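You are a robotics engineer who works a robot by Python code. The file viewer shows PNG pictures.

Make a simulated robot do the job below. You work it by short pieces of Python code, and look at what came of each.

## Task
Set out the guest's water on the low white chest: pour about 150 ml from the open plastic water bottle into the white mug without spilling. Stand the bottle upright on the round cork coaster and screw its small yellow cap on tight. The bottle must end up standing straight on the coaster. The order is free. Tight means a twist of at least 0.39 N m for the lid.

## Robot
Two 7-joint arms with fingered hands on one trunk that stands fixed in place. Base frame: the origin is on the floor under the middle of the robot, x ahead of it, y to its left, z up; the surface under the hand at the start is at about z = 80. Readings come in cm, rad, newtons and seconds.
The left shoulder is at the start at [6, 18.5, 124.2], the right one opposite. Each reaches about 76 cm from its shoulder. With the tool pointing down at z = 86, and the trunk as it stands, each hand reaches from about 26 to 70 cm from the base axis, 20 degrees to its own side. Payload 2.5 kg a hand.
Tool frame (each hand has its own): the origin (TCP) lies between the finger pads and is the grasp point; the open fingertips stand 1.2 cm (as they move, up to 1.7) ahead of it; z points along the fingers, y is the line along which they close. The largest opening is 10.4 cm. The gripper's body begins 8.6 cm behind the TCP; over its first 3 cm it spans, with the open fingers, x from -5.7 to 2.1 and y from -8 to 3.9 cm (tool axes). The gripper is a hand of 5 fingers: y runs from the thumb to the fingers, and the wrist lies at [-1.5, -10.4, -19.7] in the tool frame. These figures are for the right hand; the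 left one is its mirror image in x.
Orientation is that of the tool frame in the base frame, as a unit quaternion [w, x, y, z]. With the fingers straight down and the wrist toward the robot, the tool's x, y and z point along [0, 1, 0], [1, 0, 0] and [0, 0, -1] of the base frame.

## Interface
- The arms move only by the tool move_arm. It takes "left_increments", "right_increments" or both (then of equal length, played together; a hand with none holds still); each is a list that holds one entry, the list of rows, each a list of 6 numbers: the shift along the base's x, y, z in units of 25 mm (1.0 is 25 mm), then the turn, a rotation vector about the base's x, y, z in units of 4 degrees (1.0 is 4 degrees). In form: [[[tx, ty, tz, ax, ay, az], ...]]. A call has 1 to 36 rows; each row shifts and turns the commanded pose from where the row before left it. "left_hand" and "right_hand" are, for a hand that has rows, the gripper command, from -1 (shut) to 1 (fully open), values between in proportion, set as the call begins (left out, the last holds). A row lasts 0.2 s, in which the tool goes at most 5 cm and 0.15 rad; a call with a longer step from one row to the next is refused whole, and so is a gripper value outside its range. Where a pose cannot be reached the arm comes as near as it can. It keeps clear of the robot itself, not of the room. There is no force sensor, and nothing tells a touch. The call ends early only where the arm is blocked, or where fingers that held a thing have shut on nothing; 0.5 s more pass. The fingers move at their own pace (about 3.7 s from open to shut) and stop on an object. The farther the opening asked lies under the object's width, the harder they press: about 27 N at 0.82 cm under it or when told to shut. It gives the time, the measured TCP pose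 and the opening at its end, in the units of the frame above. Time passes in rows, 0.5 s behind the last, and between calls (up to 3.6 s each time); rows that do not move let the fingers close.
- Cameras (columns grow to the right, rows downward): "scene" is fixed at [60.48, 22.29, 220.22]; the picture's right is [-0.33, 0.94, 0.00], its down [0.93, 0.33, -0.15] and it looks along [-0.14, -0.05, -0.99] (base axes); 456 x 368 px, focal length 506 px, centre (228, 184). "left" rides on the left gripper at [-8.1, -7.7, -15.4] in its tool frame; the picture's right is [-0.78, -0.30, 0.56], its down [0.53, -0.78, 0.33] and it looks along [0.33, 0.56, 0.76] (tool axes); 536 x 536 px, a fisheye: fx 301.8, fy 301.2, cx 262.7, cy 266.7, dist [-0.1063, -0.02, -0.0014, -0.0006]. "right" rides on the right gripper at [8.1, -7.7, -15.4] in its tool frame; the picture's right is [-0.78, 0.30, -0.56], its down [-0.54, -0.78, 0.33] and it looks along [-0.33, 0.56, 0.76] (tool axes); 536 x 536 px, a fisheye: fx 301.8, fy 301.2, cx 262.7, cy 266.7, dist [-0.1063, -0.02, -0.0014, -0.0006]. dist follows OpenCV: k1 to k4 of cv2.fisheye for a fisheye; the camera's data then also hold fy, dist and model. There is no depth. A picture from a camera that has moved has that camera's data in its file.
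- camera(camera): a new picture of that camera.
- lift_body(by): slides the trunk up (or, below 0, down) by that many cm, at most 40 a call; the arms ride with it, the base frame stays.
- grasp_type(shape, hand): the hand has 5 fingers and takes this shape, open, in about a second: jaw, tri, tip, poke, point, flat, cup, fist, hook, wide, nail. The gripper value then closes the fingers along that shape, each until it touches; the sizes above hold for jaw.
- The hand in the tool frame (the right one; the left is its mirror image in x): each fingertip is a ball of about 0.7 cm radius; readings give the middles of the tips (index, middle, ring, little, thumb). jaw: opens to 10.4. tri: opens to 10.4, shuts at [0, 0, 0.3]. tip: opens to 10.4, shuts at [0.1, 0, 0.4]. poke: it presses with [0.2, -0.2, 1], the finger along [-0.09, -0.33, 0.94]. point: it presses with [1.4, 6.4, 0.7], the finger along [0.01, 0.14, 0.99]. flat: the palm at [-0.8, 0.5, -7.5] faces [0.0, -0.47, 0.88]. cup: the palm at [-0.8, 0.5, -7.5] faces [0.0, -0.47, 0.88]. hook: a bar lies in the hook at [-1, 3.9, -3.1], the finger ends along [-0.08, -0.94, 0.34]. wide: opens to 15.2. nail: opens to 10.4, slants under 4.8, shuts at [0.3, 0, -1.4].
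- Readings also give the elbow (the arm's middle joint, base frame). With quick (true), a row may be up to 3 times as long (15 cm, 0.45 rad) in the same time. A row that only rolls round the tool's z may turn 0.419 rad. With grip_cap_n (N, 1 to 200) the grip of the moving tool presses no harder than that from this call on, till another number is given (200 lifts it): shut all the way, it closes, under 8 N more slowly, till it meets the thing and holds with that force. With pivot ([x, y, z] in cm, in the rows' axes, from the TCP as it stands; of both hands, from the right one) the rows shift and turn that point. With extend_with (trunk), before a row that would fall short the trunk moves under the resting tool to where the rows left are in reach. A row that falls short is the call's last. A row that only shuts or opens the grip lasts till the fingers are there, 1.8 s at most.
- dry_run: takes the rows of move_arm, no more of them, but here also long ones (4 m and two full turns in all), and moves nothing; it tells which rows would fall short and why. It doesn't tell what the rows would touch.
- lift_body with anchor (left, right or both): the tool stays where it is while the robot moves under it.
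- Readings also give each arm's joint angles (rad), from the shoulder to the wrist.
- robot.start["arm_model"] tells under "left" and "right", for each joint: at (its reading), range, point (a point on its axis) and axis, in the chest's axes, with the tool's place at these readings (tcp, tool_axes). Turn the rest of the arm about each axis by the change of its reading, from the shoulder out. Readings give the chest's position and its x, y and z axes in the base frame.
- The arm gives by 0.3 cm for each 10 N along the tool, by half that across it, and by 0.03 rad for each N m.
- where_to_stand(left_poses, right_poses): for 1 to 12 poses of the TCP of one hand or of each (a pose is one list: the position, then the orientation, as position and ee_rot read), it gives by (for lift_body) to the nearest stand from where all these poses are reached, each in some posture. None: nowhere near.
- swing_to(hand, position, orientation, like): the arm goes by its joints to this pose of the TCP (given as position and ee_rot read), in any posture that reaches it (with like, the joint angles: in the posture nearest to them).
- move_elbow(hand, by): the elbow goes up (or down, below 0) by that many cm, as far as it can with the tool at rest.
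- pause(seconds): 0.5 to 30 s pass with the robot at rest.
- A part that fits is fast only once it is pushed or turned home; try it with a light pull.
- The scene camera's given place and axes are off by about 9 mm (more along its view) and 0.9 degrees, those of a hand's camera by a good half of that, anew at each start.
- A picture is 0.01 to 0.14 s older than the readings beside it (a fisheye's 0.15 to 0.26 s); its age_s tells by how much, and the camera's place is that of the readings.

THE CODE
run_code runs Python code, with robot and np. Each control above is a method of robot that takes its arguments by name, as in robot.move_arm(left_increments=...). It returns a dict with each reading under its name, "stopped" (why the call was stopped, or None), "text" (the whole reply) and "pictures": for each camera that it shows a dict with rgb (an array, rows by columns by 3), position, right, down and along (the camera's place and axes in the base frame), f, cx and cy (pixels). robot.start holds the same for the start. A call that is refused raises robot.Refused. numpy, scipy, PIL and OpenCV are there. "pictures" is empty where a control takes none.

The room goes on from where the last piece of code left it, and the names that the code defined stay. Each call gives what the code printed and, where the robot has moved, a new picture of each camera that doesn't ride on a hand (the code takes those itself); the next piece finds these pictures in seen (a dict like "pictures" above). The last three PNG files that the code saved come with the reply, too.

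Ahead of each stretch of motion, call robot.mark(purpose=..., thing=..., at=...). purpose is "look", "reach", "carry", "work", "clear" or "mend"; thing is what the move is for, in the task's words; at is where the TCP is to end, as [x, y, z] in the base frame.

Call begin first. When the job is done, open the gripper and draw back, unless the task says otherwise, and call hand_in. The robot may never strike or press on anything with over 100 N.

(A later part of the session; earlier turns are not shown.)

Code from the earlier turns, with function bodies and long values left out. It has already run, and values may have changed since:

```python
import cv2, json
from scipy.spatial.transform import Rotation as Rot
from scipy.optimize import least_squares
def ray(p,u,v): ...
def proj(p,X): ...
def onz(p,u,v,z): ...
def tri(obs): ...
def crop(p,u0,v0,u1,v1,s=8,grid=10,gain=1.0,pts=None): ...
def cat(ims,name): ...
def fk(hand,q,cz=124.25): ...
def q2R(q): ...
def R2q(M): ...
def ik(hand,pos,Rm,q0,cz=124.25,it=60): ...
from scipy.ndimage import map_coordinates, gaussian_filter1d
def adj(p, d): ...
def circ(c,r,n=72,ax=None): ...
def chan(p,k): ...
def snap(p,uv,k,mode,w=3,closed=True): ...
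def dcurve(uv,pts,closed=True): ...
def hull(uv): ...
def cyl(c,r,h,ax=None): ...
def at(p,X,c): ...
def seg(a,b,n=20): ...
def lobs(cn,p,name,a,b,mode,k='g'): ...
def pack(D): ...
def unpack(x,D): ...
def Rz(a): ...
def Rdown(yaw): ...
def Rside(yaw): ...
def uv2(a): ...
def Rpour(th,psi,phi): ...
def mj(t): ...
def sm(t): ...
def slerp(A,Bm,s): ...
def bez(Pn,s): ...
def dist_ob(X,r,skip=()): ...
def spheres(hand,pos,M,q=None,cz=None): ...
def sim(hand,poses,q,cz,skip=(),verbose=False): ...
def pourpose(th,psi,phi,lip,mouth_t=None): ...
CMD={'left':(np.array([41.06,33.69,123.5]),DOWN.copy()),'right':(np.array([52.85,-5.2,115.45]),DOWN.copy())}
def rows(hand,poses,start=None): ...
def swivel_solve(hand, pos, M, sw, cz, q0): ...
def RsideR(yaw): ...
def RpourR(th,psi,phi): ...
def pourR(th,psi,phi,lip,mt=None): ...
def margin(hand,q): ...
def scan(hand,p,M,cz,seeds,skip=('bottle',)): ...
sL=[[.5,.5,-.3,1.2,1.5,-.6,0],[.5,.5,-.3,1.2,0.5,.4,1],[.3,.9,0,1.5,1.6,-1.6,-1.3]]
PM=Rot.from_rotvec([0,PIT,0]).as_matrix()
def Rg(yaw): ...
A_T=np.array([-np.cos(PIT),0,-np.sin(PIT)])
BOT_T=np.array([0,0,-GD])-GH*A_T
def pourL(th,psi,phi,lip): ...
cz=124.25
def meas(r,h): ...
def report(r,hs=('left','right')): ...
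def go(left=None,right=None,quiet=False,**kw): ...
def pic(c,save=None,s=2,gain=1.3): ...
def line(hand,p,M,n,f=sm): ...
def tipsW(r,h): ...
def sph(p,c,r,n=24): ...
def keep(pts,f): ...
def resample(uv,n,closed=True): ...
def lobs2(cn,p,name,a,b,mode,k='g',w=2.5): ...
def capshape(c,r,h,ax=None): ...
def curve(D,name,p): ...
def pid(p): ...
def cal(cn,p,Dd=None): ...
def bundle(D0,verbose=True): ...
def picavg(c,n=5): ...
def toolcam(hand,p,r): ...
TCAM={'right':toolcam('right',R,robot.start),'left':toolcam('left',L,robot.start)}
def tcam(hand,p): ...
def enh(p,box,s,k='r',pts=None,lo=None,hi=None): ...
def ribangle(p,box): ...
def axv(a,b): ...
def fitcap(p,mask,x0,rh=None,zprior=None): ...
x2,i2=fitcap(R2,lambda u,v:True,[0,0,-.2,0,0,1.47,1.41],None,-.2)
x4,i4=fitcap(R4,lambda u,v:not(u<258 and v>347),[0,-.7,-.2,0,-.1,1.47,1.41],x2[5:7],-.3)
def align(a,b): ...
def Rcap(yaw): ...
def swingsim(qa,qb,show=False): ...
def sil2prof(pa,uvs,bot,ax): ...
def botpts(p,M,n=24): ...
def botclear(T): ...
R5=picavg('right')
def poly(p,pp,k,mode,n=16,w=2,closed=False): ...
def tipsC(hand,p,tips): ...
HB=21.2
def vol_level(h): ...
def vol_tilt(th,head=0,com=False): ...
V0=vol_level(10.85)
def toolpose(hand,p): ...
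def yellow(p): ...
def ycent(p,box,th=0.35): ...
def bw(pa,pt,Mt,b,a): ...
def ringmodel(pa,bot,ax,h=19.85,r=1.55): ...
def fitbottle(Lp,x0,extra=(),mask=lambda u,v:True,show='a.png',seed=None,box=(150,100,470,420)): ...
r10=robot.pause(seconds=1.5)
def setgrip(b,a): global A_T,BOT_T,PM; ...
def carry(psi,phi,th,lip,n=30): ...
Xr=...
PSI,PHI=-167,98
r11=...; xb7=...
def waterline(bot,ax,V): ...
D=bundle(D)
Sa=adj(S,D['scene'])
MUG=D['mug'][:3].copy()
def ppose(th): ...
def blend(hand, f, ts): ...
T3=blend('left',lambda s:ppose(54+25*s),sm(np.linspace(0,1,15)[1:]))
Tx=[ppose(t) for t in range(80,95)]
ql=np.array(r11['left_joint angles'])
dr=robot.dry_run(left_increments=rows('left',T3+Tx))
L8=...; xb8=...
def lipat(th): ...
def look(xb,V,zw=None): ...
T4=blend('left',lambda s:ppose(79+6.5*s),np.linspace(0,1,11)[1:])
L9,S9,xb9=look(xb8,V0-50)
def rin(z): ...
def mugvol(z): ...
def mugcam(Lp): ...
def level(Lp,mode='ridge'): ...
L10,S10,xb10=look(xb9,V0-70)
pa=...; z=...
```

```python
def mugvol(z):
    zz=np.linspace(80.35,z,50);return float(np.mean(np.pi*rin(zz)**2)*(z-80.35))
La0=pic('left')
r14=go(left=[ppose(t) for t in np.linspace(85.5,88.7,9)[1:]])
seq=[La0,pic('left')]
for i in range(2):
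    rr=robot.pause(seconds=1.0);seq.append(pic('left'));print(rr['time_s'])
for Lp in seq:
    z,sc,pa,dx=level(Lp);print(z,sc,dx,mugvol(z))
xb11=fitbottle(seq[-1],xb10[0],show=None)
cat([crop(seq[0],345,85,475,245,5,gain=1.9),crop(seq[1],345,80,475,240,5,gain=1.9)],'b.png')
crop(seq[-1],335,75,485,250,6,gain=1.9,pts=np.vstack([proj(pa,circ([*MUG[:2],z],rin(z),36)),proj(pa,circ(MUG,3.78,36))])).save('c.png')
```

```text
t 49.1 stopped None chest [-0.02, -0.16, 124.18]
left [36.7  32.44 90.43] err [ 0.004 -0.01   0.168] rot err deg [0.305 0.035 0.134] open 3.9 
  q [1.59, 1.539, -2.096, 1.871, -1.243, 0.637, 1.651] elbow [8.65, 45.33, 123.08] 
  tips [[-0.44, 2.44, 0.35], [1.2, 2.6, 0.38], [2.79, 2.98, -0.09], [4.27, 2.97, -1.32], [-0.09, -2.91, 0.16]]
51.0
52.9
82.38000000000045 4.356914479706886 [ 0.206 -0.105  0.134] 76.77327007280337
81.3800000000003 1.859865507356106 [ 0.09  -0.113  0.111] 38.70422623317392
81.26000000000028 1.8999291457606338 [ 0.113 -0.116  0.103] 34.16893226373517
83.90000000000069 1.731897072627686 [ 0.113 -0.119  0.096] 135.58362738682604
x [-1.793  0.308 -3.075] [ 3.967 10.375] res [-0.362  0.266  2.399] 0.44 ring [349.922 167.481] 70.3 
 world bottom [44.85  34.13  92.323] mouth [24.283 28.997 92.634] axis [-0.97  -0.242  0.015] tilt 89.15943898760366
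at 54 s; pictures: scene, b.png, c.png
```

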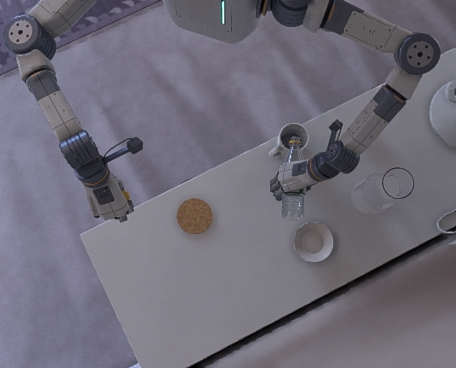

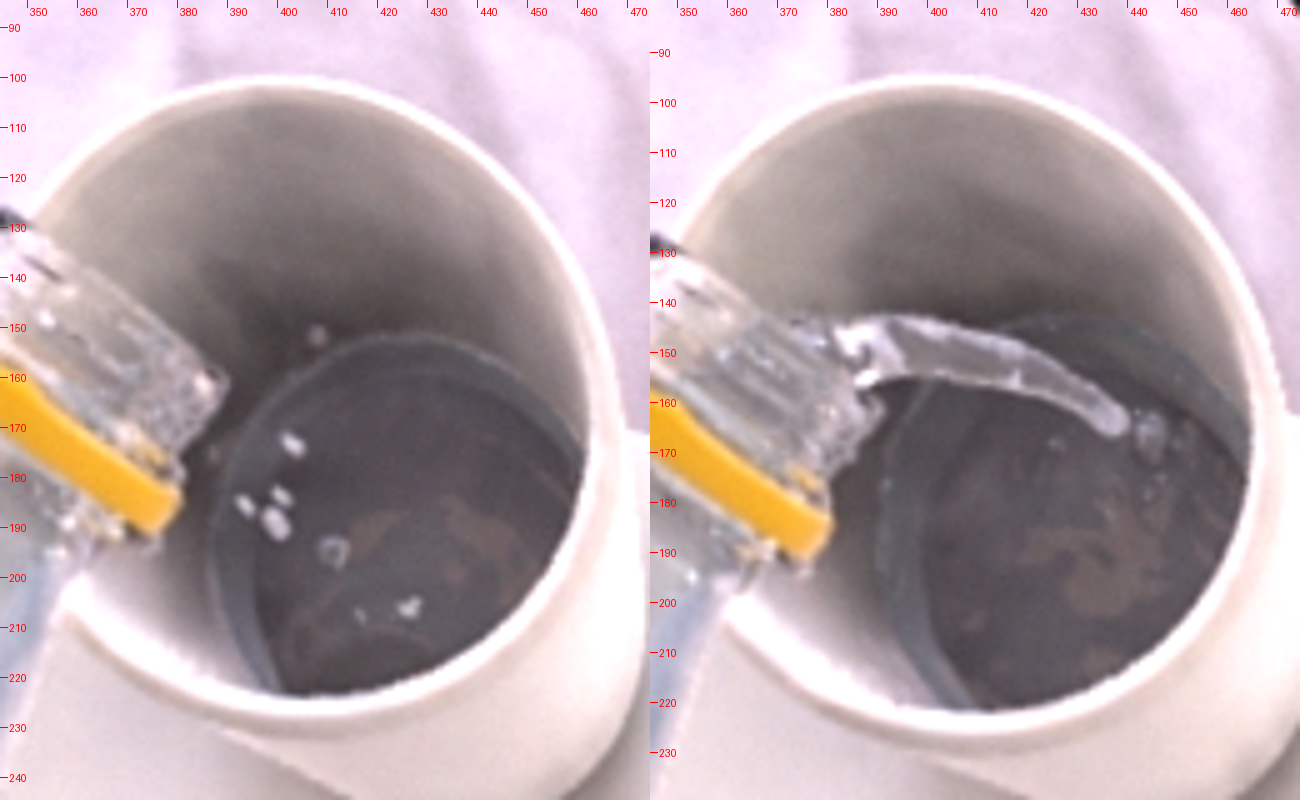

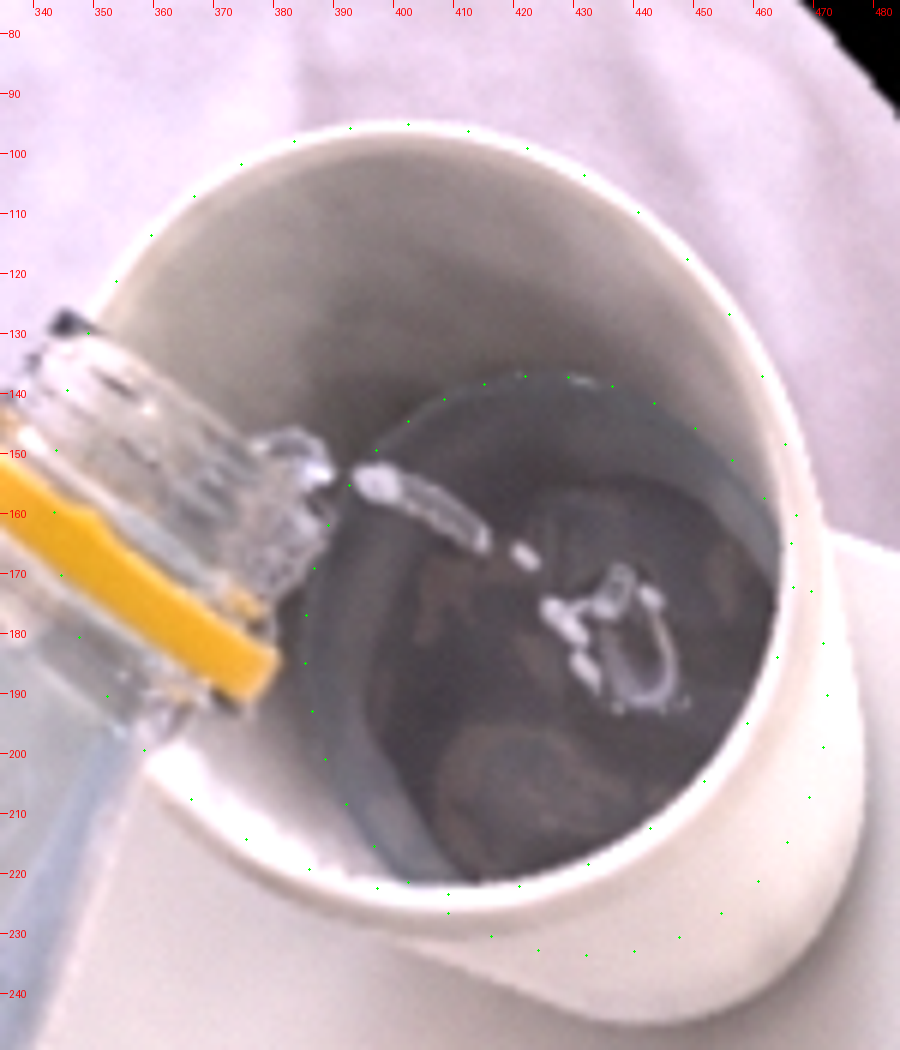

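```python
def level(Lp,mode='ridge',z0=83.4):
    pa,dx=mugcam(Lp);I=chan(Lp,'g' if mode!='rb' else 'rb');rim=proj(pa,circ(MUG,3.35)).astype(np.float32)
    zs=np.arange(z0,86,0.04);Pf=[]
    for z in zs:
        uv=proj(pa,circ([*MUG[:2],z],rin(z),180));n=uv-uv.mean(0);n/=np.linalg.norm(n,axis=1)[:,None]
        ok=np.array([cv2.pointPolygonTest(rim,(float(u),float(v)),False)>0 and not(u<393 and v<198 and v>125+(u-352)*.7) for u,v in uv])
        f=lambda s:map_coordinates(I,(uv+s*n)[ok].T[::-1],order=1)
        Pf.append(np.clip(f(0)-(f(2)+f(-2))/2,-8,8).mean() if mode=='ridge' else np.clip(f(1)-f(-1),-25,25).mean())
    Pf=np.array(Pf);i=Pf.argmax()
    return zs[i],Pf[i],pa,dx
L12=pic('left');z,sc,pa,dx=level(L12);z2=level(L12,'rb')[0];print(z,sc,mugvol(z),z2,mugvol(z2))
crop(L12,335,75,485,250,6,gain=1.9,pts=proj(pa,circ([*MUG[:2],z],rin(z),36))).save('b.png')
if mugvol((z+z2)/2)>145:
    r15=go(left=[ppose(88.7-9.7*s) for s in sm(np.linspace(0,1,7)[1:])])
    L13=pic('left');z,sc,pa,dx=level(L13);z2=level(L13,'rb')[0];print(z,sc,mugvol(z),z2,mugvol(z2))
    crop(L13,175,80,475,370,4,gain=1.7,pts=proj(pa,circ([*MUG[:2],z],rin(z),36))).save('c.png')
```

```text
84.28000000000014 1.4109914325935713 150.46565944319667 84.36000000000016 153.6079288531959
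t 60.4 stopped None chest [-0.03, -0.16, 124.18]
left [36.23 32.4  89.24] err [-0.05   0.046  0.276] rot err deg [-0.047  0.283  0.027] open 3.9 
  q [1.56, 1.421, -2.089, 1.717, -1.079, 0.775, 1.614] elbow [11.62, 44.83, 123.38] 
  tips [[-0.44, 2.44, 0.35], [1.2, 2.6, 0.38], [2.79, 2.98, -0.09], [4.27, 2.97, -1.32], [-0.09, -2.91, 0.16]]
84.44000000000017 1.3351668072239322 156.75339252301384 84.32000000000015 152.0363949682861
at 61 s; pictures: scene, b.png, c.png
```

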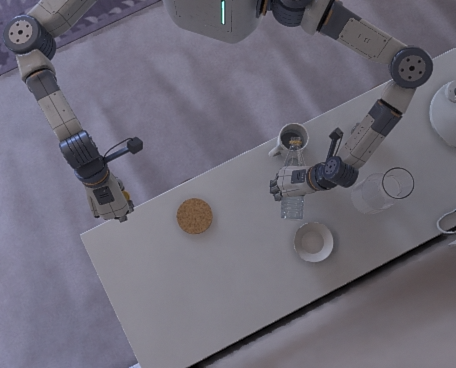

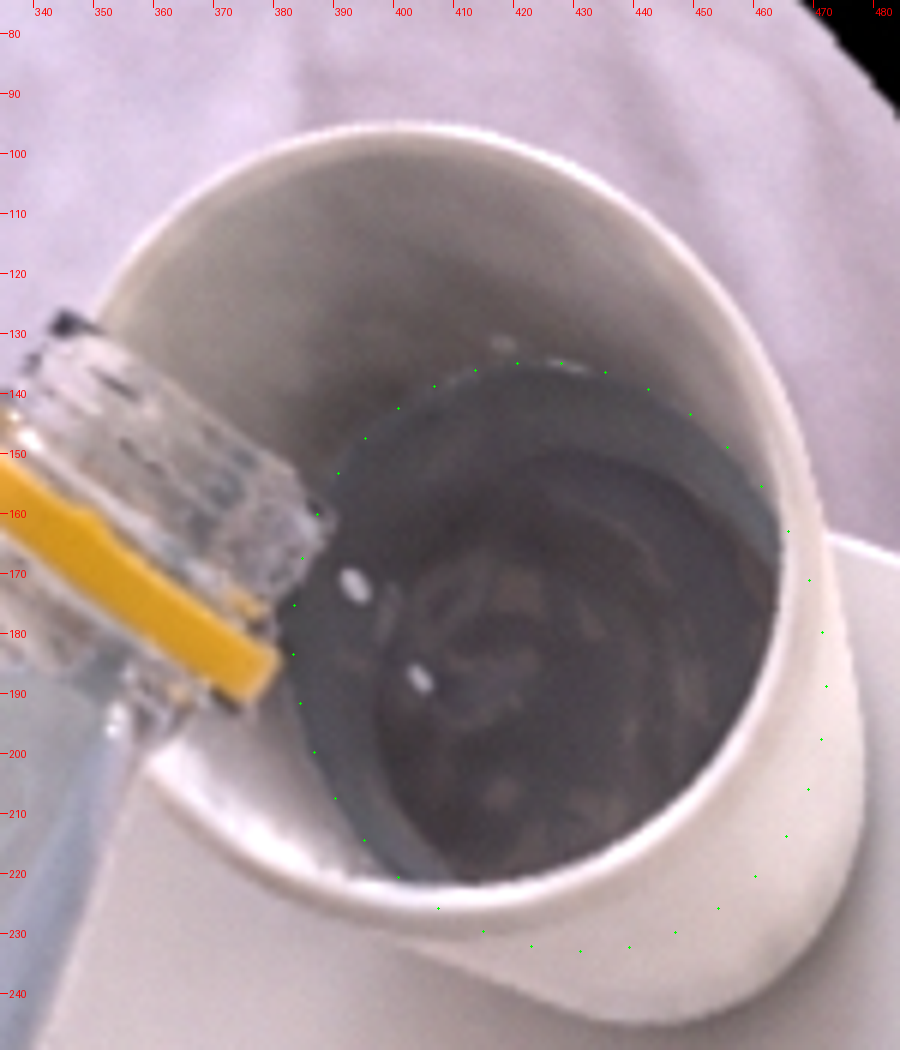

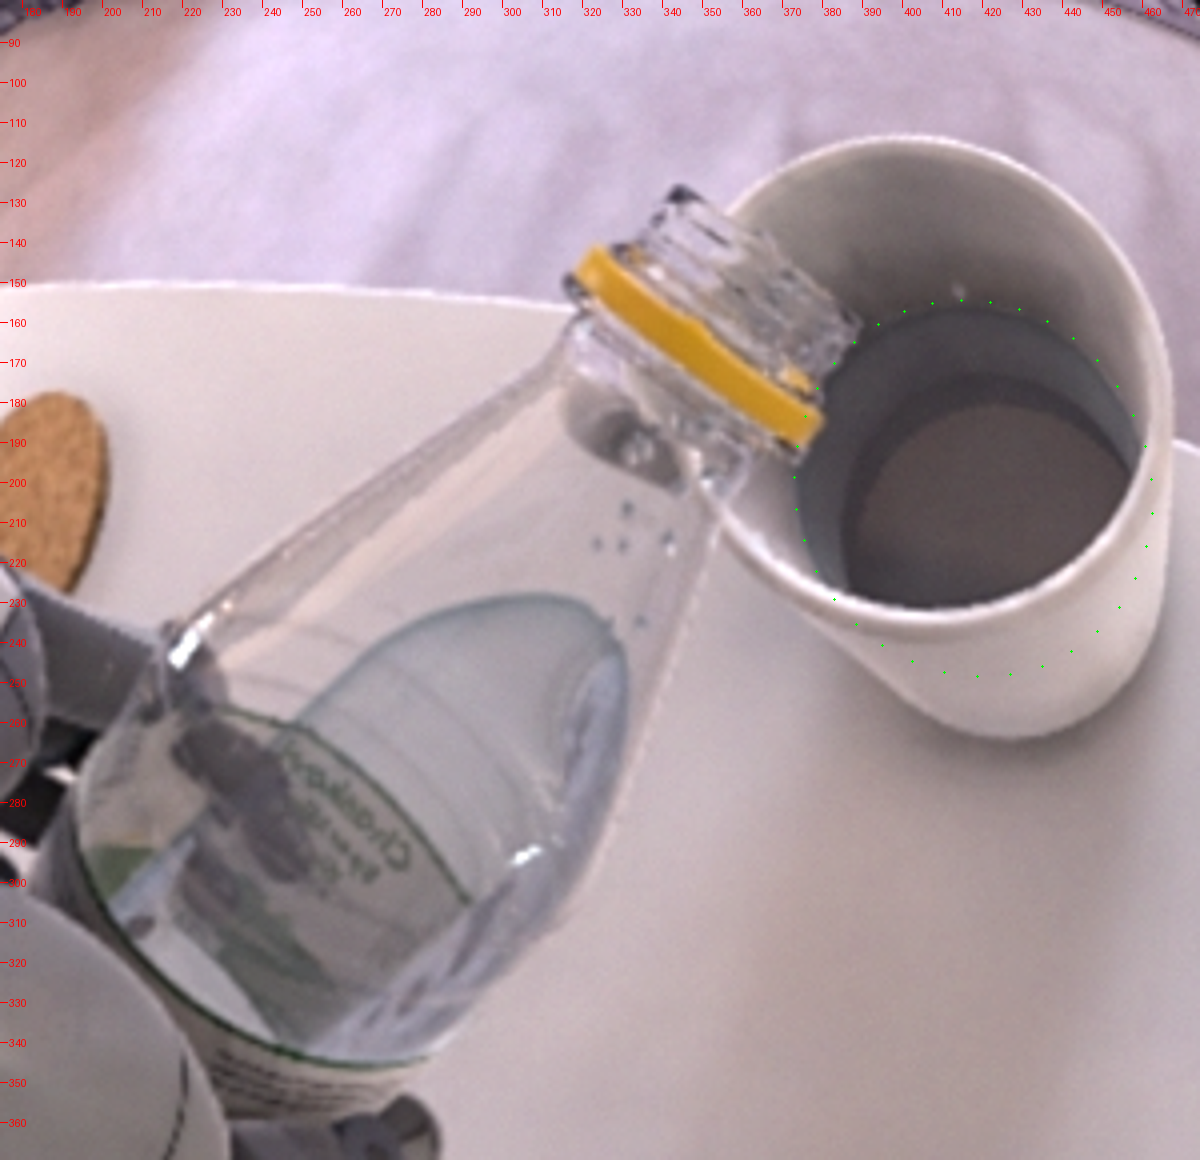

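```python
L14=picavg('left',3);xb14=fitbottle(L14,xb11[0],show=None)
print([(round(level(L14,m)[0],2),round(mugvol(level(L14,m)[0]))) for m in('ridge','rb')])
def botvol(Lp,xb,pp):
    pt,Mt=toolpose('left',Lp);La_=adj(Lp,D['left']);pp=np.array(pp,float)
    Vs=np.arange(120,340,2.);e=[np.mean(dcurve(proj(La_,waterline(pt+Mt@xb[1],Mt@xb[2],V)[0]),pp)**2) for V in Vs];return Vs[np.argmin(e)],np.sqrt(min(e))
print(botvol(L8,xb14,[(280,211),(300,200),(318,193.5),(332,192),(343,198),(348,211),(345,228)]),botvol(L13,xb14,[(250,258),(265,241),(285,231),(310,227.5),(325,234),(331,250),(329,270)]))
setgrip(xb14[1],xb14[2]);CO=np.array([*D['coaster'][:2],80.35])
def stand(yaw,bot):M=Rside(yaw)@PM;return np.array(bot)-M@BOT_T,M
ql=np.array(r15['left_joint angles'])
def back(yaw,n=32):
    pe,Me=stand(yaw,CO+[0,0,1.8]);p0,M0=CMD['left']
    return [(bez([p0,p0+[0,-3,9],[44,12,100],pe+[0,0,7],pe],sm(t)),slerp(M0,Me,sm(t*1.04))) for t in np.linspace(0,1,n+1)[1:]]
for yaw in(-35,-45,-55,-65):
    T5=back(yaw);print(yaw,sim('left',T5,ql,cz,['bottle']),botclear(T5),robot.dry_run(left_increments=rows('left',T5))['text'].split('\n')[0],np.linalg.norm(np.array(rows('left',T5)[0])[:,3:],axis=1).max()*4)
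    print('  tilts',[round(np.degrees(np.arccos(min(1,(M@A_T)[2])))) for p,M in T5[::3]])
    p,M=stand(yaw,CO);print('  ',scan('left',p,M,cz,sL),'cam',p+M@TCAM['left']['position'])
    print('  to right arm',min((np.linalg.norm(np.vstack([botpts(p,M),spheres('left',p,M)[0]])[:,None]-Xr,axis=2)-spheres('right',*CMD['right'],np.array(r10['right_joint angles']),cz)[1]).min() for p,M in T5))
```

```text
x [-1.658  0.265 -3.124] [5.991 8.06 ] res [-0.286  0.327 -1.847] 0.53 ring [349.128 167.372] 71.2 
 world bottom [44.729 34.44  90.166] mouth [24.524 28.793 93.221] axis [-0.953 -0.266  0.144] tilt 81.71527157290949
[(np.float64(84.44), 157), (np.float64(84.32), 152)]
(np.float64(254.0), np.float64(1.6147944962994307)) (np.float64(138.0), np.float64(0.7060020816370252))
-35 (array([-0.104, -0.363,  0.084,  1.6  , -0.005, -0.084,  0.944]), np.float64(0.0), np.float64(0.04), {'mug': 6.6, 'handle': 4.6, 'carafe': 5.5, 'bowl': 8.5, 'lamp': 13.9, 'top': 6.5}) {'mug': 1.8, 'handle': 2.6, 'carafe': 14.9, 'bowl': 4.8, 'lamp': 37.2, 'top': 2.0} every row is in reach 7.212187486606492
  tilts [82, 80, 76, 68, 58, 46, 32, 20, 9, 2, 0]
   0:m0.32,han8 20:m0.17,mug6 40:m0.80,mug4 60:m0.65,mug5 80:m0.48,han6 100:m0.28,han7 120:m0.07,han8 cam [ 37.763   8.194 100.419]
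  to right arm 9.999821977265821
-45 (array([-0.084, -0.044, -0.112,  1.612, -0.026, -0.148,  1.268]), np.float64(0.0), np.float64(0.36), {'mug': 5.4, 'handle': 4.6, 'carafe': 5.6, 'bowl': 8.5, 'lamp': 14.9, 'top': 6.5}) {'mug': 1.8, 'handle': 2.6, 'carafe': 14.9, 'bowl': 4.8, 'lamp': 37.2, 'top': 2.0} every row is in reach 6.858336745410032
  tilts [82, 80, 75, 67, 57, 45, 32, 19, 9, 2, 0]
   0:m0.41,han5 20:m0.29,mug4 40:m0.84,mug3 60:m0.76,han4 80:m0.64,han4 100:m0.48,han5 120:m0.24,han5 cam [ 37.711  10.504 100.419]
  to right arm 10.09319892839005
-55 (array([-0.005,  0.256, -0.311,  1.585,  0.104, -0.118,  1.436]), np.float64(0.0), np.float64(0.48), {'mug': 3.5, 'handle': 3.1, 'carafe': 5.7, 'bowl': 8.5, 'lamp': 16.1, 'top': 6.5}) {'mug': 1.8, 'handle': 2.6, 'carafe': 14.9, 'bowl': 4.8, 'lamp': 37.2, 'top': 2.0} every row is in reach 6.511827256256239
  tilts [82, 79, 74, 66, 56, 44, 31, 19, 9, 2, 0]
   0:m0.40,han2 20:m0.63,han2 40:m0.84,han2 60:m0.94,han2 80:m0.84,han2 100:m0.71,han2 120:m0.31,han2 cam [ 38.061  12.788 100.419]
  to right arm 10.188794810652372
-65 (array([ 0.145,  0.517, -0.565,  1.519,  0.302, -0.   ,  1.515]), np.float64(0.0), np.float64(0.48), {'mug': 2.8, 'handle': 2.2, 'carafe': 5.8, 'bowl': 8.5, 'lamp': 16.5, 'top': 6.5}) {'mug': 1.8, 'handle': 2.6, 'carafe': 14.9, 'bowl': 4.8, 'lamp': 37.2, 'top': 2.0} every row is in reach 6.174572864869731
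  tilts [82, 79, 74, 65, 55, 43, 30, 18, 9, 2, 0]
   0:m0.40,han1 20:m0.63,han1 40:m0.55,han1 60:m1.02,han1 80:m1.08,han1 100:m0.83,han1 120:m0.38,han1 140:m0.01,han1 cam [ 38.803  14.976 100.419]
  to right arm 10.288345054065424
at 61 s; pictures: scene
```

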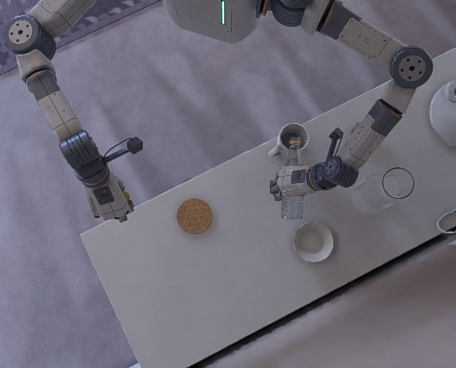

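```python
setgrip((xb14[1]+xb11[1]+xb8[1])/3,(xb14[2]+xb11[2]+xb8[2])/3)
YS=-48;T5=back(YS,30)
dr=robot.dry_run(left_increments=rows('left',T5));print(dr['text'].split('\n')[0],botclear(T5))
if 'every row' in dr['text']:
    robot.mark(purpose='carry',thing='bottle onto the round cork coaster',at=[float(x) for x in stand(YS,CO)[0]])
    r16=go(left=T5)
    L15=picavg('left',3);R15=picavg('right',3);S15=picavg('scene',3)
    xb15=fitbottle(L15,xb11[0])
    pt,Mt=toolpose('left',L15);_,b,a=xb15;R15a=adj(R15,D['right']+D[pid(R5)])
    cat([crop(S15,165,185,225,245,10,gain=1.4,pts=bw(Sa,pt,Mt,b,a)),crop(R15,75,140,205,300,6,gain=1.3,pts=bw(R15a,pt,Mt,b,a))],'b.png')
```

```text
every row is in reach {'mug': 1.9, 'handle': 2.6, 'carafe': 15.0, 'bowl': 4.7, 'lamp': 37.1, 'top': 2.0}
t 66.9 stopped None chest [-0.01, -0.16, 124.19]
left [52.48  7.95 90.67] err [0.042 0.099 0.093] rot err deg [ 0.055 -0.183 -0.158] open 3.9 
  q [-0.061, 0.087, -0.204, 1.634, -0.143, -0.202, 1.515] elbow [6.37, 20.63, 97.1] 
  tips [[-0.44, 2.44, 0.35], [1.2, 2.6, 0.38], [2.79, 2.98, -0.09], [4.27, 2.97, -1.32], [-0.09, -2.91, 0.16]]
x [-1.692  0.25  -3.049] [5.784 9.208] res [-1.109 -0.162 -0.868] 0.58 ring [348.743 167.607] 71.0 
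 world bottom [50.831  9.596 82.165] mouth [ 51.102   9.684 103.363] axis [0.013 0.004 1.   ] tilt 0.7702839324559863
at 67 s; pictures: scene, a.png, b.png
```

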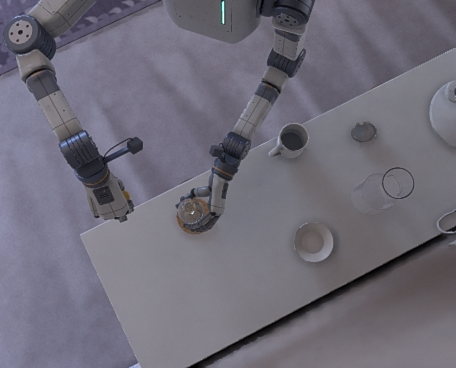

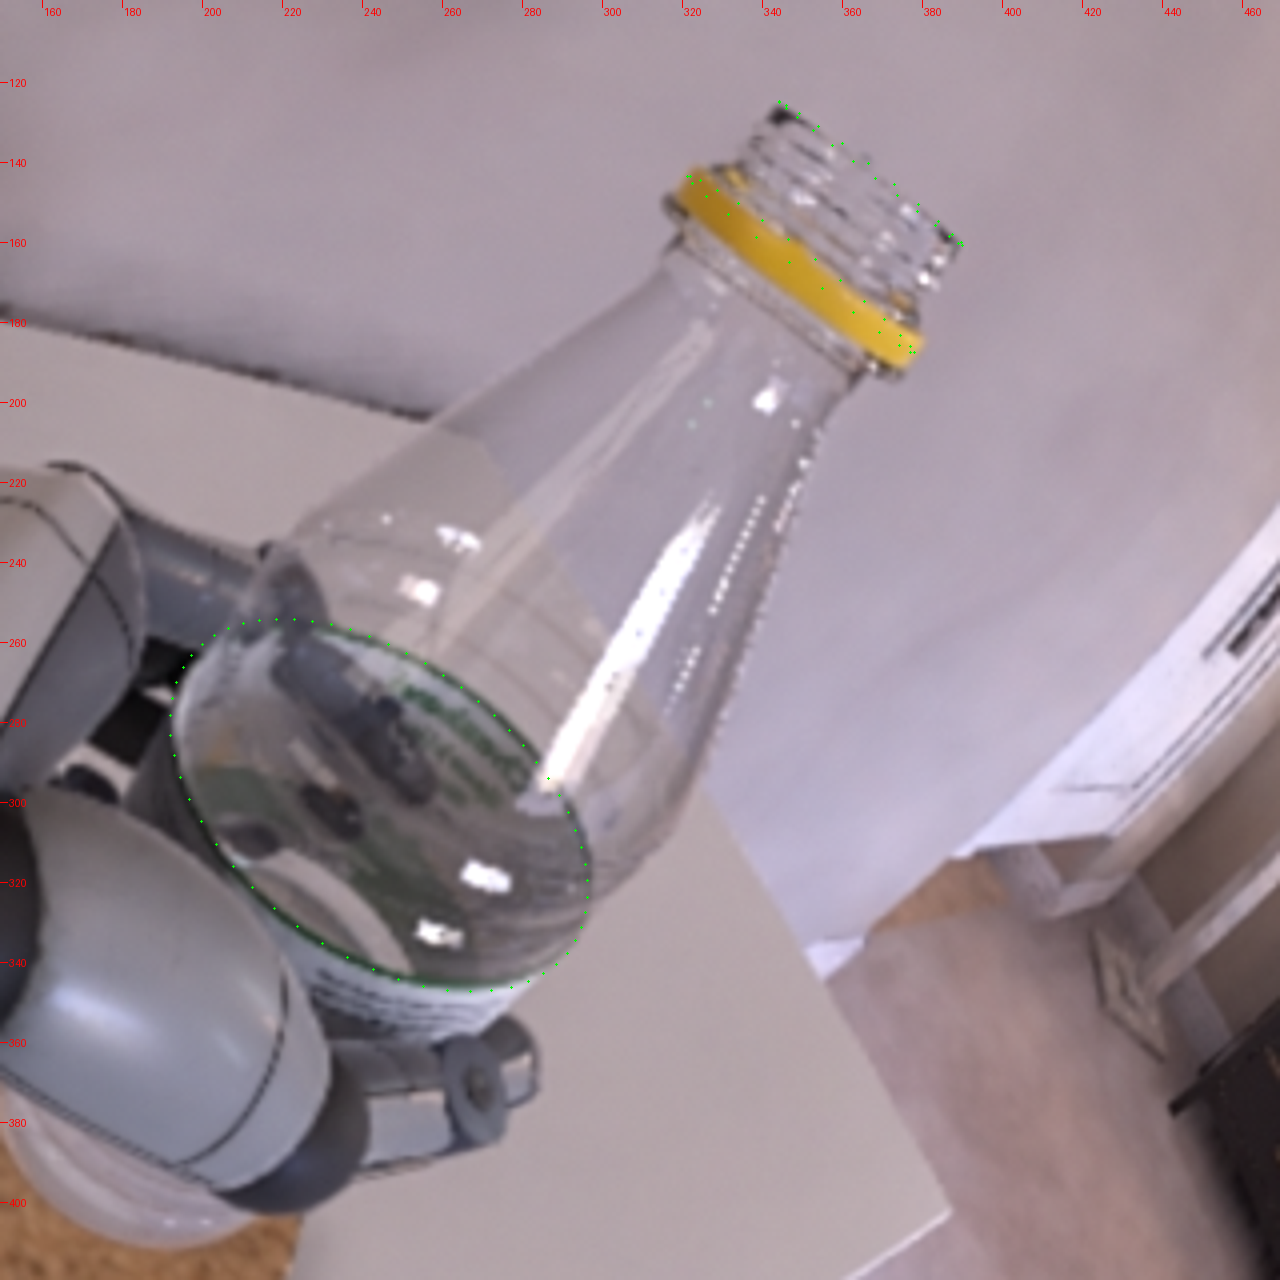

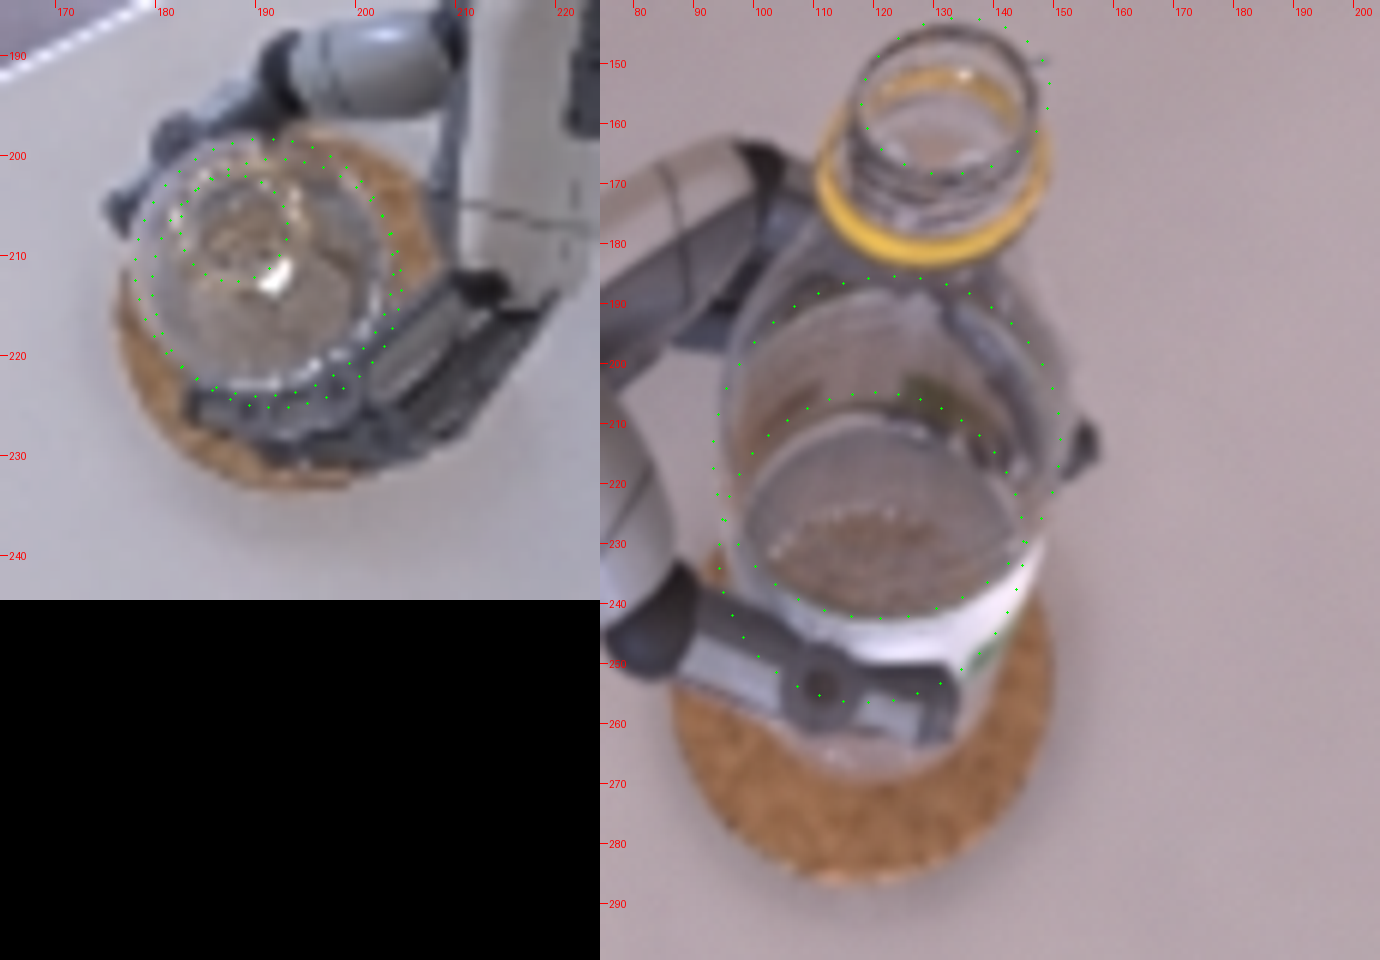

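```python
o_m=snap(R15,at(R15a,circ([51,9.7,103.3],1.17,30),(132,155.6)),'g','dark',2)
o_l=poly(R15,[(101,235),(108,240),(118,242.3),(128,242),(137,238.5),(144,232)],'g','dark',14,1.5)
o_w=poly(R15,[(99.5,224),(102.5,218),(108,213),(115,210.7),(122,210.5),(129,212.5),(136,217)],'g','abs',14,1.2)
def rs_(x):
    a=np.array([x[3],x[4],1]);a/=np.linalg.norm(a);b=x[:3]-11.1*a
    Lc=pt+Mt@(xb15[1]+11.1*xb15[2]);Mc=pt+Mt@(xb15[1]+HB*xb15[2])
    return np.r_[dcurve(proj(R15a,circ(b+HB*a,1.17,48,a)),o_m),dcurve(proj(R15a,circ(b+11.1*a,3.25,72,a)),o_l),(x[:3]-Lc)/np.array([.15,.15,.07]),dcurve(proj(R15a,circ(b+x[5]*a,3.1)),o_w)]
o=least_squares(rs_,[51,9.6,93.2,0,0,6]);print(o.x,np.degrees(o.x[3:5]),np.abs(o.fun).max(),'poured',V0-vol_level(o.x[5]))
a=np.array([*o.x[3:5],1]);b=o.x[:3]-11.1*a
crop(R15,85,138,160,275,8,gain=1.4,pts=np.vstack([proj(R15a,circ(b+h*a,r,30)) for h,r in[(o.x[5],3.1),(6.42,3.25),(11.1,3.25),(HB,1.17)]])).save('a.png')
crop(R15,92,195,152,245,16,gain=1.5).save('b.png')
print(proj(Sa,b+19.9*a),proj(Sa,b+11*a))
```

```text
[51.035  9.694 93.257 -0.013 -0.01   4.923] [-0.74  -0.586] 1.7185420964429885 poured 180.625792631429
[[188.222 207.121]] [[191.083 211.57 ]]
at 67 s; pictures: a.png, b.png
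```

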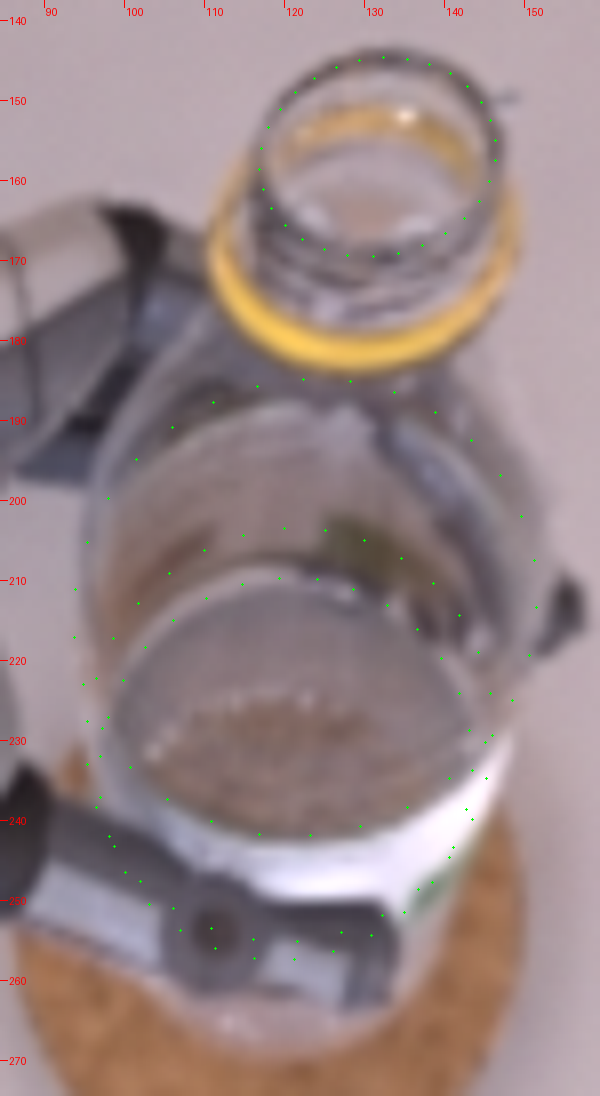

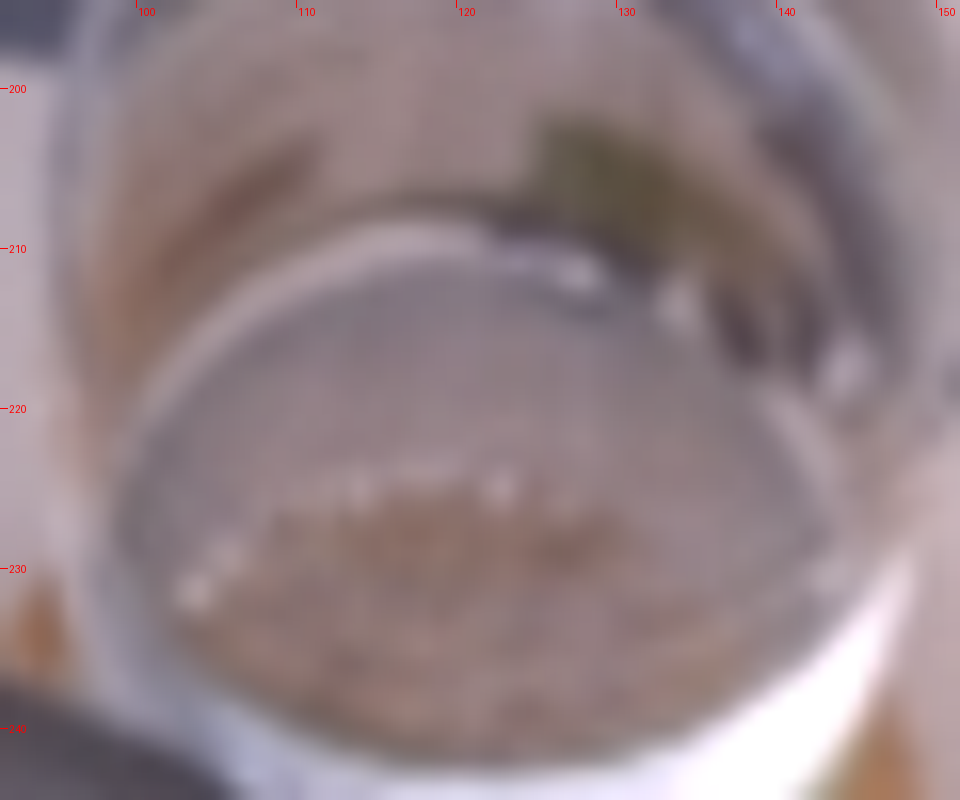

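```python
p0,M0=CMD['left']
r17=go(left=line('left',p0+[-0.03,-0.03,-1.98],M0,5))
L16=picavg('left',3);R16=picavg('right',3);S16=picavg('scene',3)
xb16=fitbottle(L16,xb15[0])
print(toolpose('left',L15)[0],toolpose('left',L16)[0])
pt,Mt=toolpose('left',L16);_,b,a=xb16;R16a=adj(R16,D['right']+D[pid(R5)])
cat([crop(S16,165,185,225,245,10,gain=1.4,pts=bw(Sa,pt,Mt,b,a)),crop(R16,75,140,205,300,6,gain=1.3,pts=bw(R16a,pt,Mt,b,a))],'b.png')
x16,i16=fitcap(R16,lambda u,v:not(u<258 and v>347),x4,x2[5:7],-.3);i16.save('c.png')
```

```text
t 68.1 stopped None chest [-0.06, -0.19, 124.2]
left [52.53  7.89 89.08] err [0.122 0.069 0.483] rot err deg [ 0.03  -0.623 -0.192] open 3.9 
  q [-0.056, 0.068, -0.192, 1.555, -0.152, -0.126, 1.503] elbow [6.42, 19.92, 97.15] 
  tips [[-0.67, 2.34, 0.34], [1.26, 2.59, 0.28], [2.79, 2.98, -0.09], [4.27, 2.97, -1.32], [-0.28, -2.86, 0.19]]
x [-1.761  0.243 -3.025] [5.99  8.292] res [-1.08  -0.218 -0.744] 0.58 ring [351.87  167.619] 70.2 
 world bottom [50.811  9.68  80.473] mouth [ 51.237   9.513 101.668] axis [ 0.02  -0.008  1.   ] tilt 1.2356664873314147
[52.482  7.89  90.641] [52.535  7.887 88.896]
[-0.15  -0.62  -0.307 -0.048  0.089  1.476  1.474] tilt deg [-2.754  5.117] sd [0.041 0.037 0.045 0.019 0.038 0.008 0.01 ] rib -19.131854048095306
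at 68 s; pictures: scene, a.png, b.png, c.png
```

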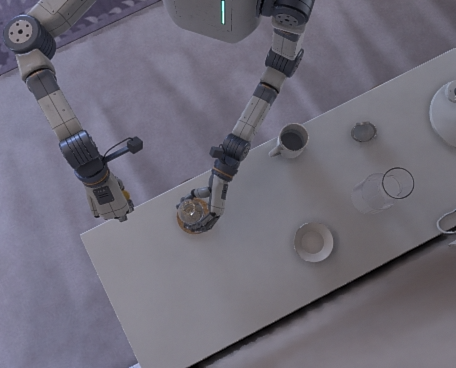

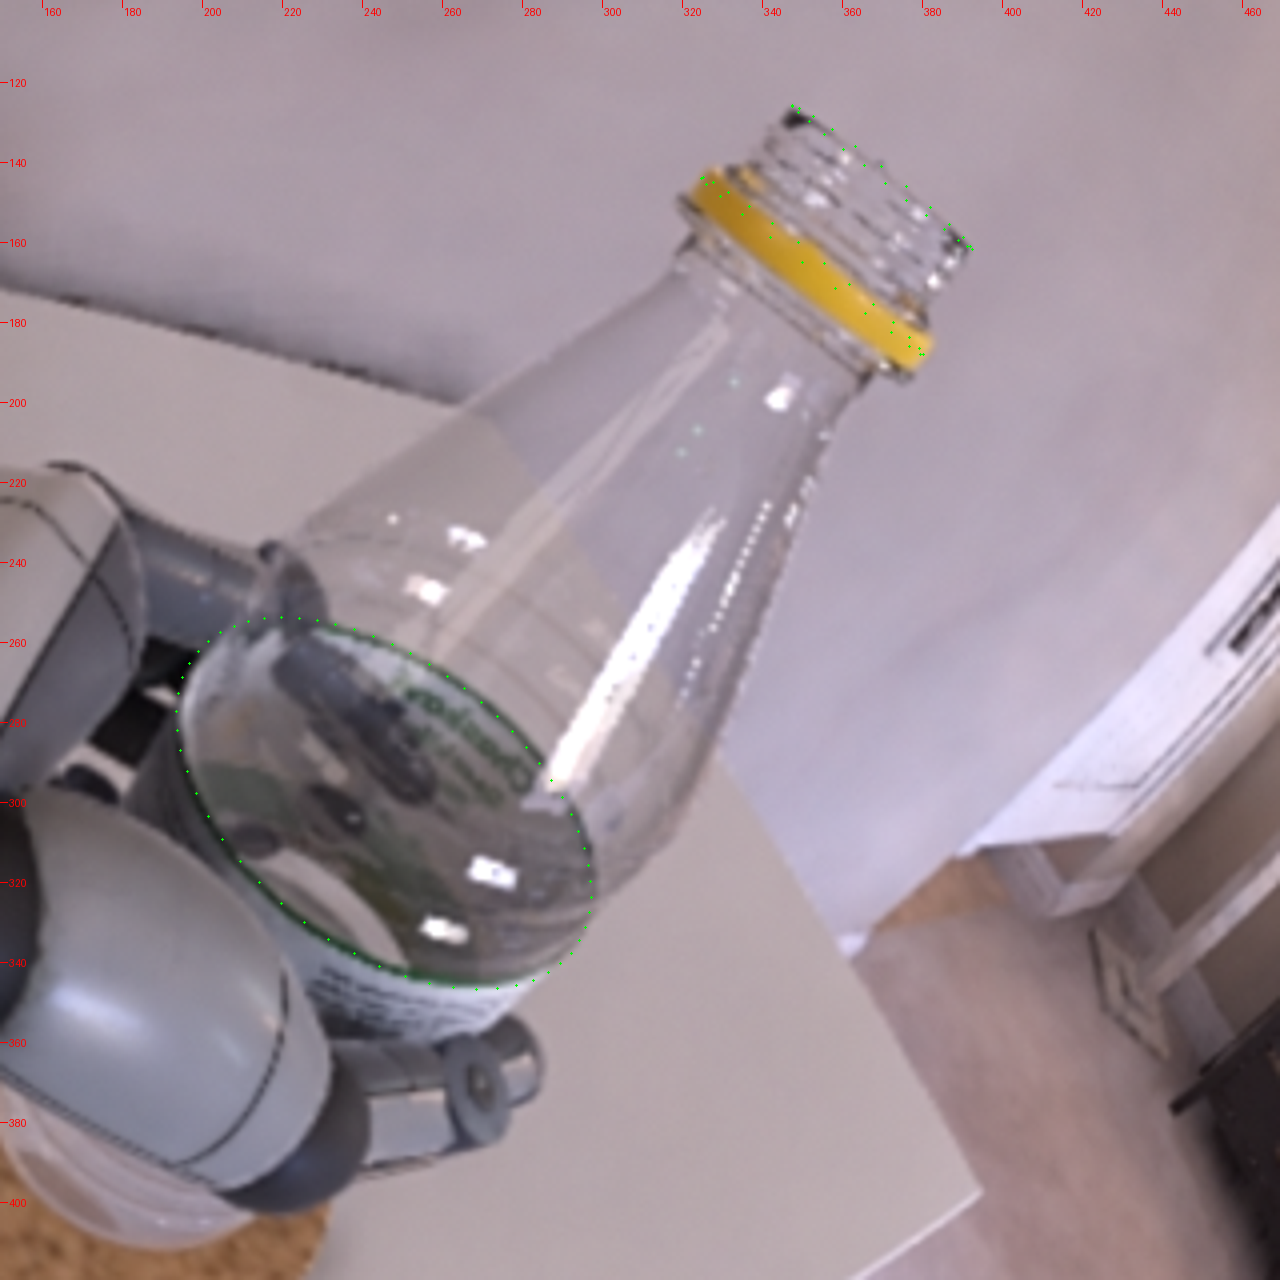

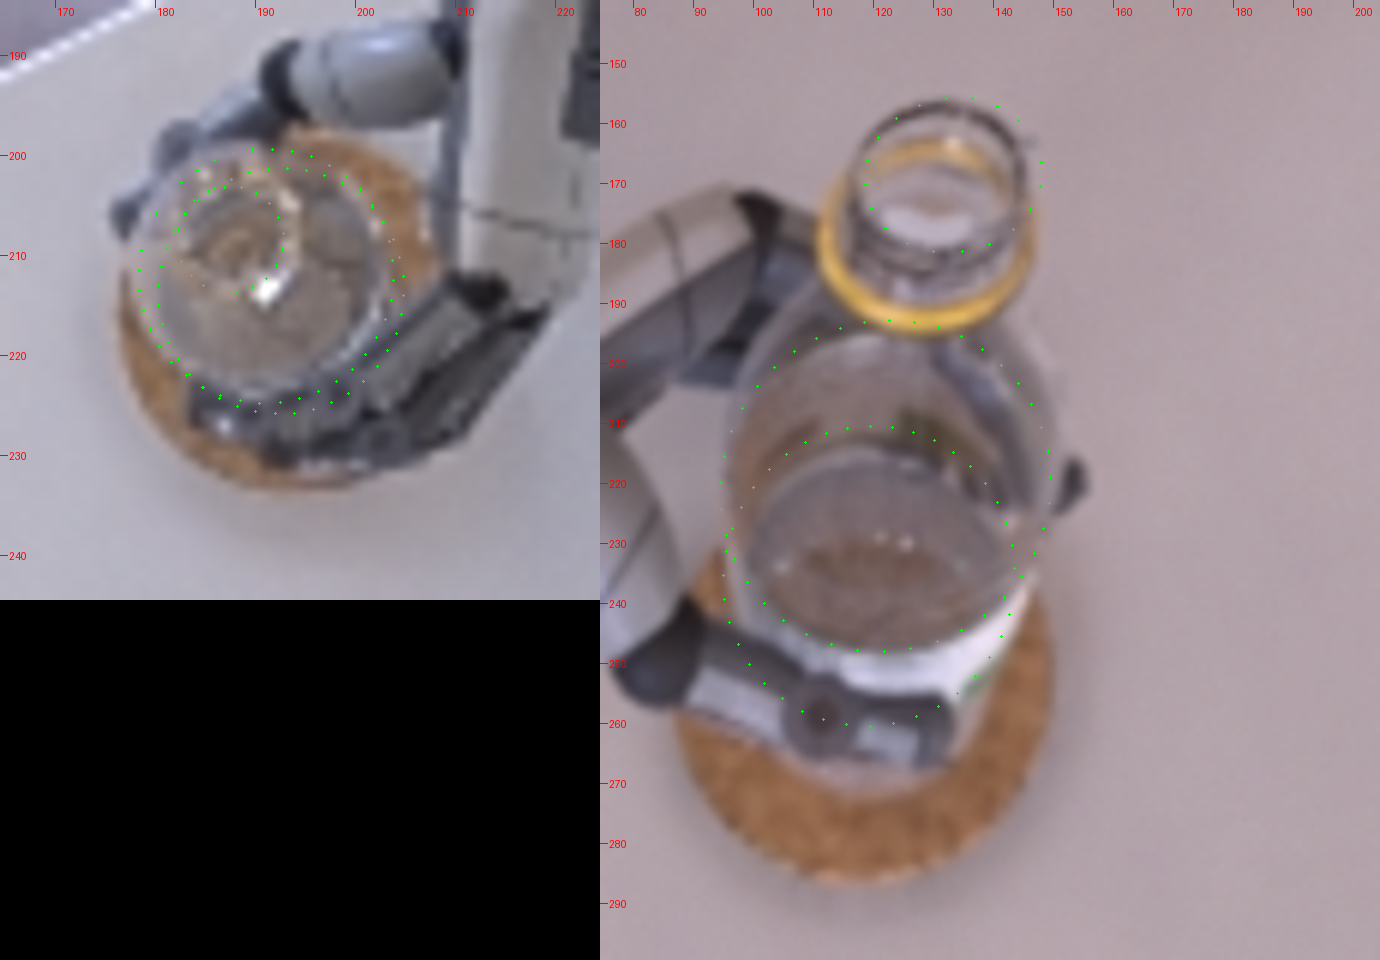

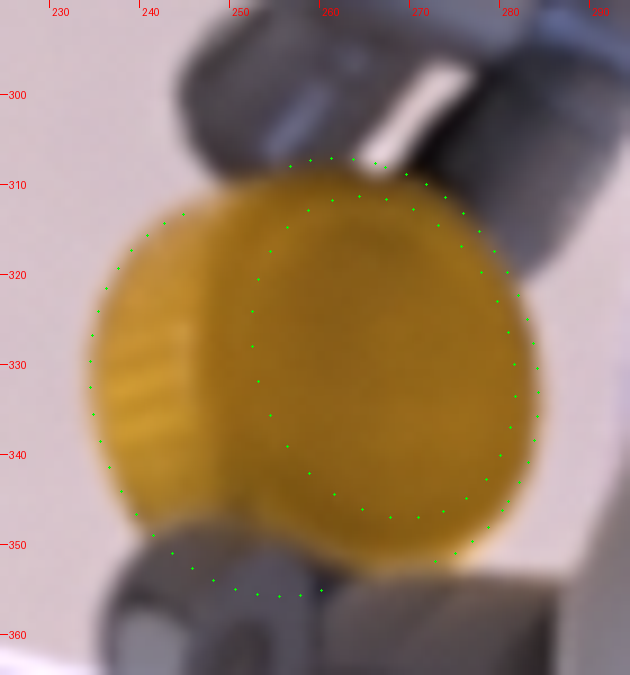

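```python
print(ribangle(R16,(238,326,245,339)))
CAP_A=axv(0.03,-0.09);CAP_C=np.array([-.25,-.65,-.27])
def cappose(yaw,top):M=Rcap(yaw);return np.array(top)-M@CAP_C,M
o_m=snap(R16,at(R16a,circ([51,9.7,101.7],1.17,30),(131,168.5)),'g','dark',2)
o=least_squares(lambda x:dcurve(proj(R16a,circ([*x,101.67],1.17)),o_m),[51,9.6]);print(o.x)
MO=np.array([*o.x,101.67])
for y0 in(30,35,40,45):
    pe,Me=cappose(y0,MO+[0,0,2.7])
    T=line('right',pe,Me,8)+[cappose(y,MO+[0,0,.5]) for y in range(y0,-75,-5)]
    print(y0,robot.dry_run(right_increments=rows('right',T))['text'].split('\n')[0])
```

```text
-15.0
[50.985  9.51 ]
30 right hand would fall short: row 28, 29 (row 28: joint 2 at its end (1 is at the shoulder); short by 0.1 cm and 0.07 rad; no clear posture reaches the last pose from here; it does with the tool turned by [0.244, -0.105, -0.017] rad about the base axes; with extend_with the robot looks for a place from which the rows are in reach)
35 right hand would fall short: row 29, 30 (row 29: joint 2 at its end (1 is at the shoulder); short by 0.1 cm and 0.07 rad; no clear posture reaches the last pose from here; it does with the tool turned by [0.244, -0.105, -0.017] rad about the base axes; with extend_with the robot looks for a place from which the rows are in reach)
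40 right hand would fall short: row 30, 31 (row 30: joint 2 at its end (1 is at the shoulder); short by 0.1 cm and 0.052 rad; no clear posture reaches the last pose from here; it does with the tool turned by [0.244, -0.105, -0.017] rad about the base axes; with extend_with the robot looks for a place from which the rows are in reach)
45 right hand would fall short: row 31, 32 (row 31: joint 2 at its end (1 is at the shoulder); short by 0.1 cm and 0.07 rad; no clear posture reaches the last pose from here; it does with the tool turned by [0.244, -0.105, -0.017] rad about the base axes; with extend_with the robot looks for a place from which the rows are in reach)
at 68 s; pictures: scene
```

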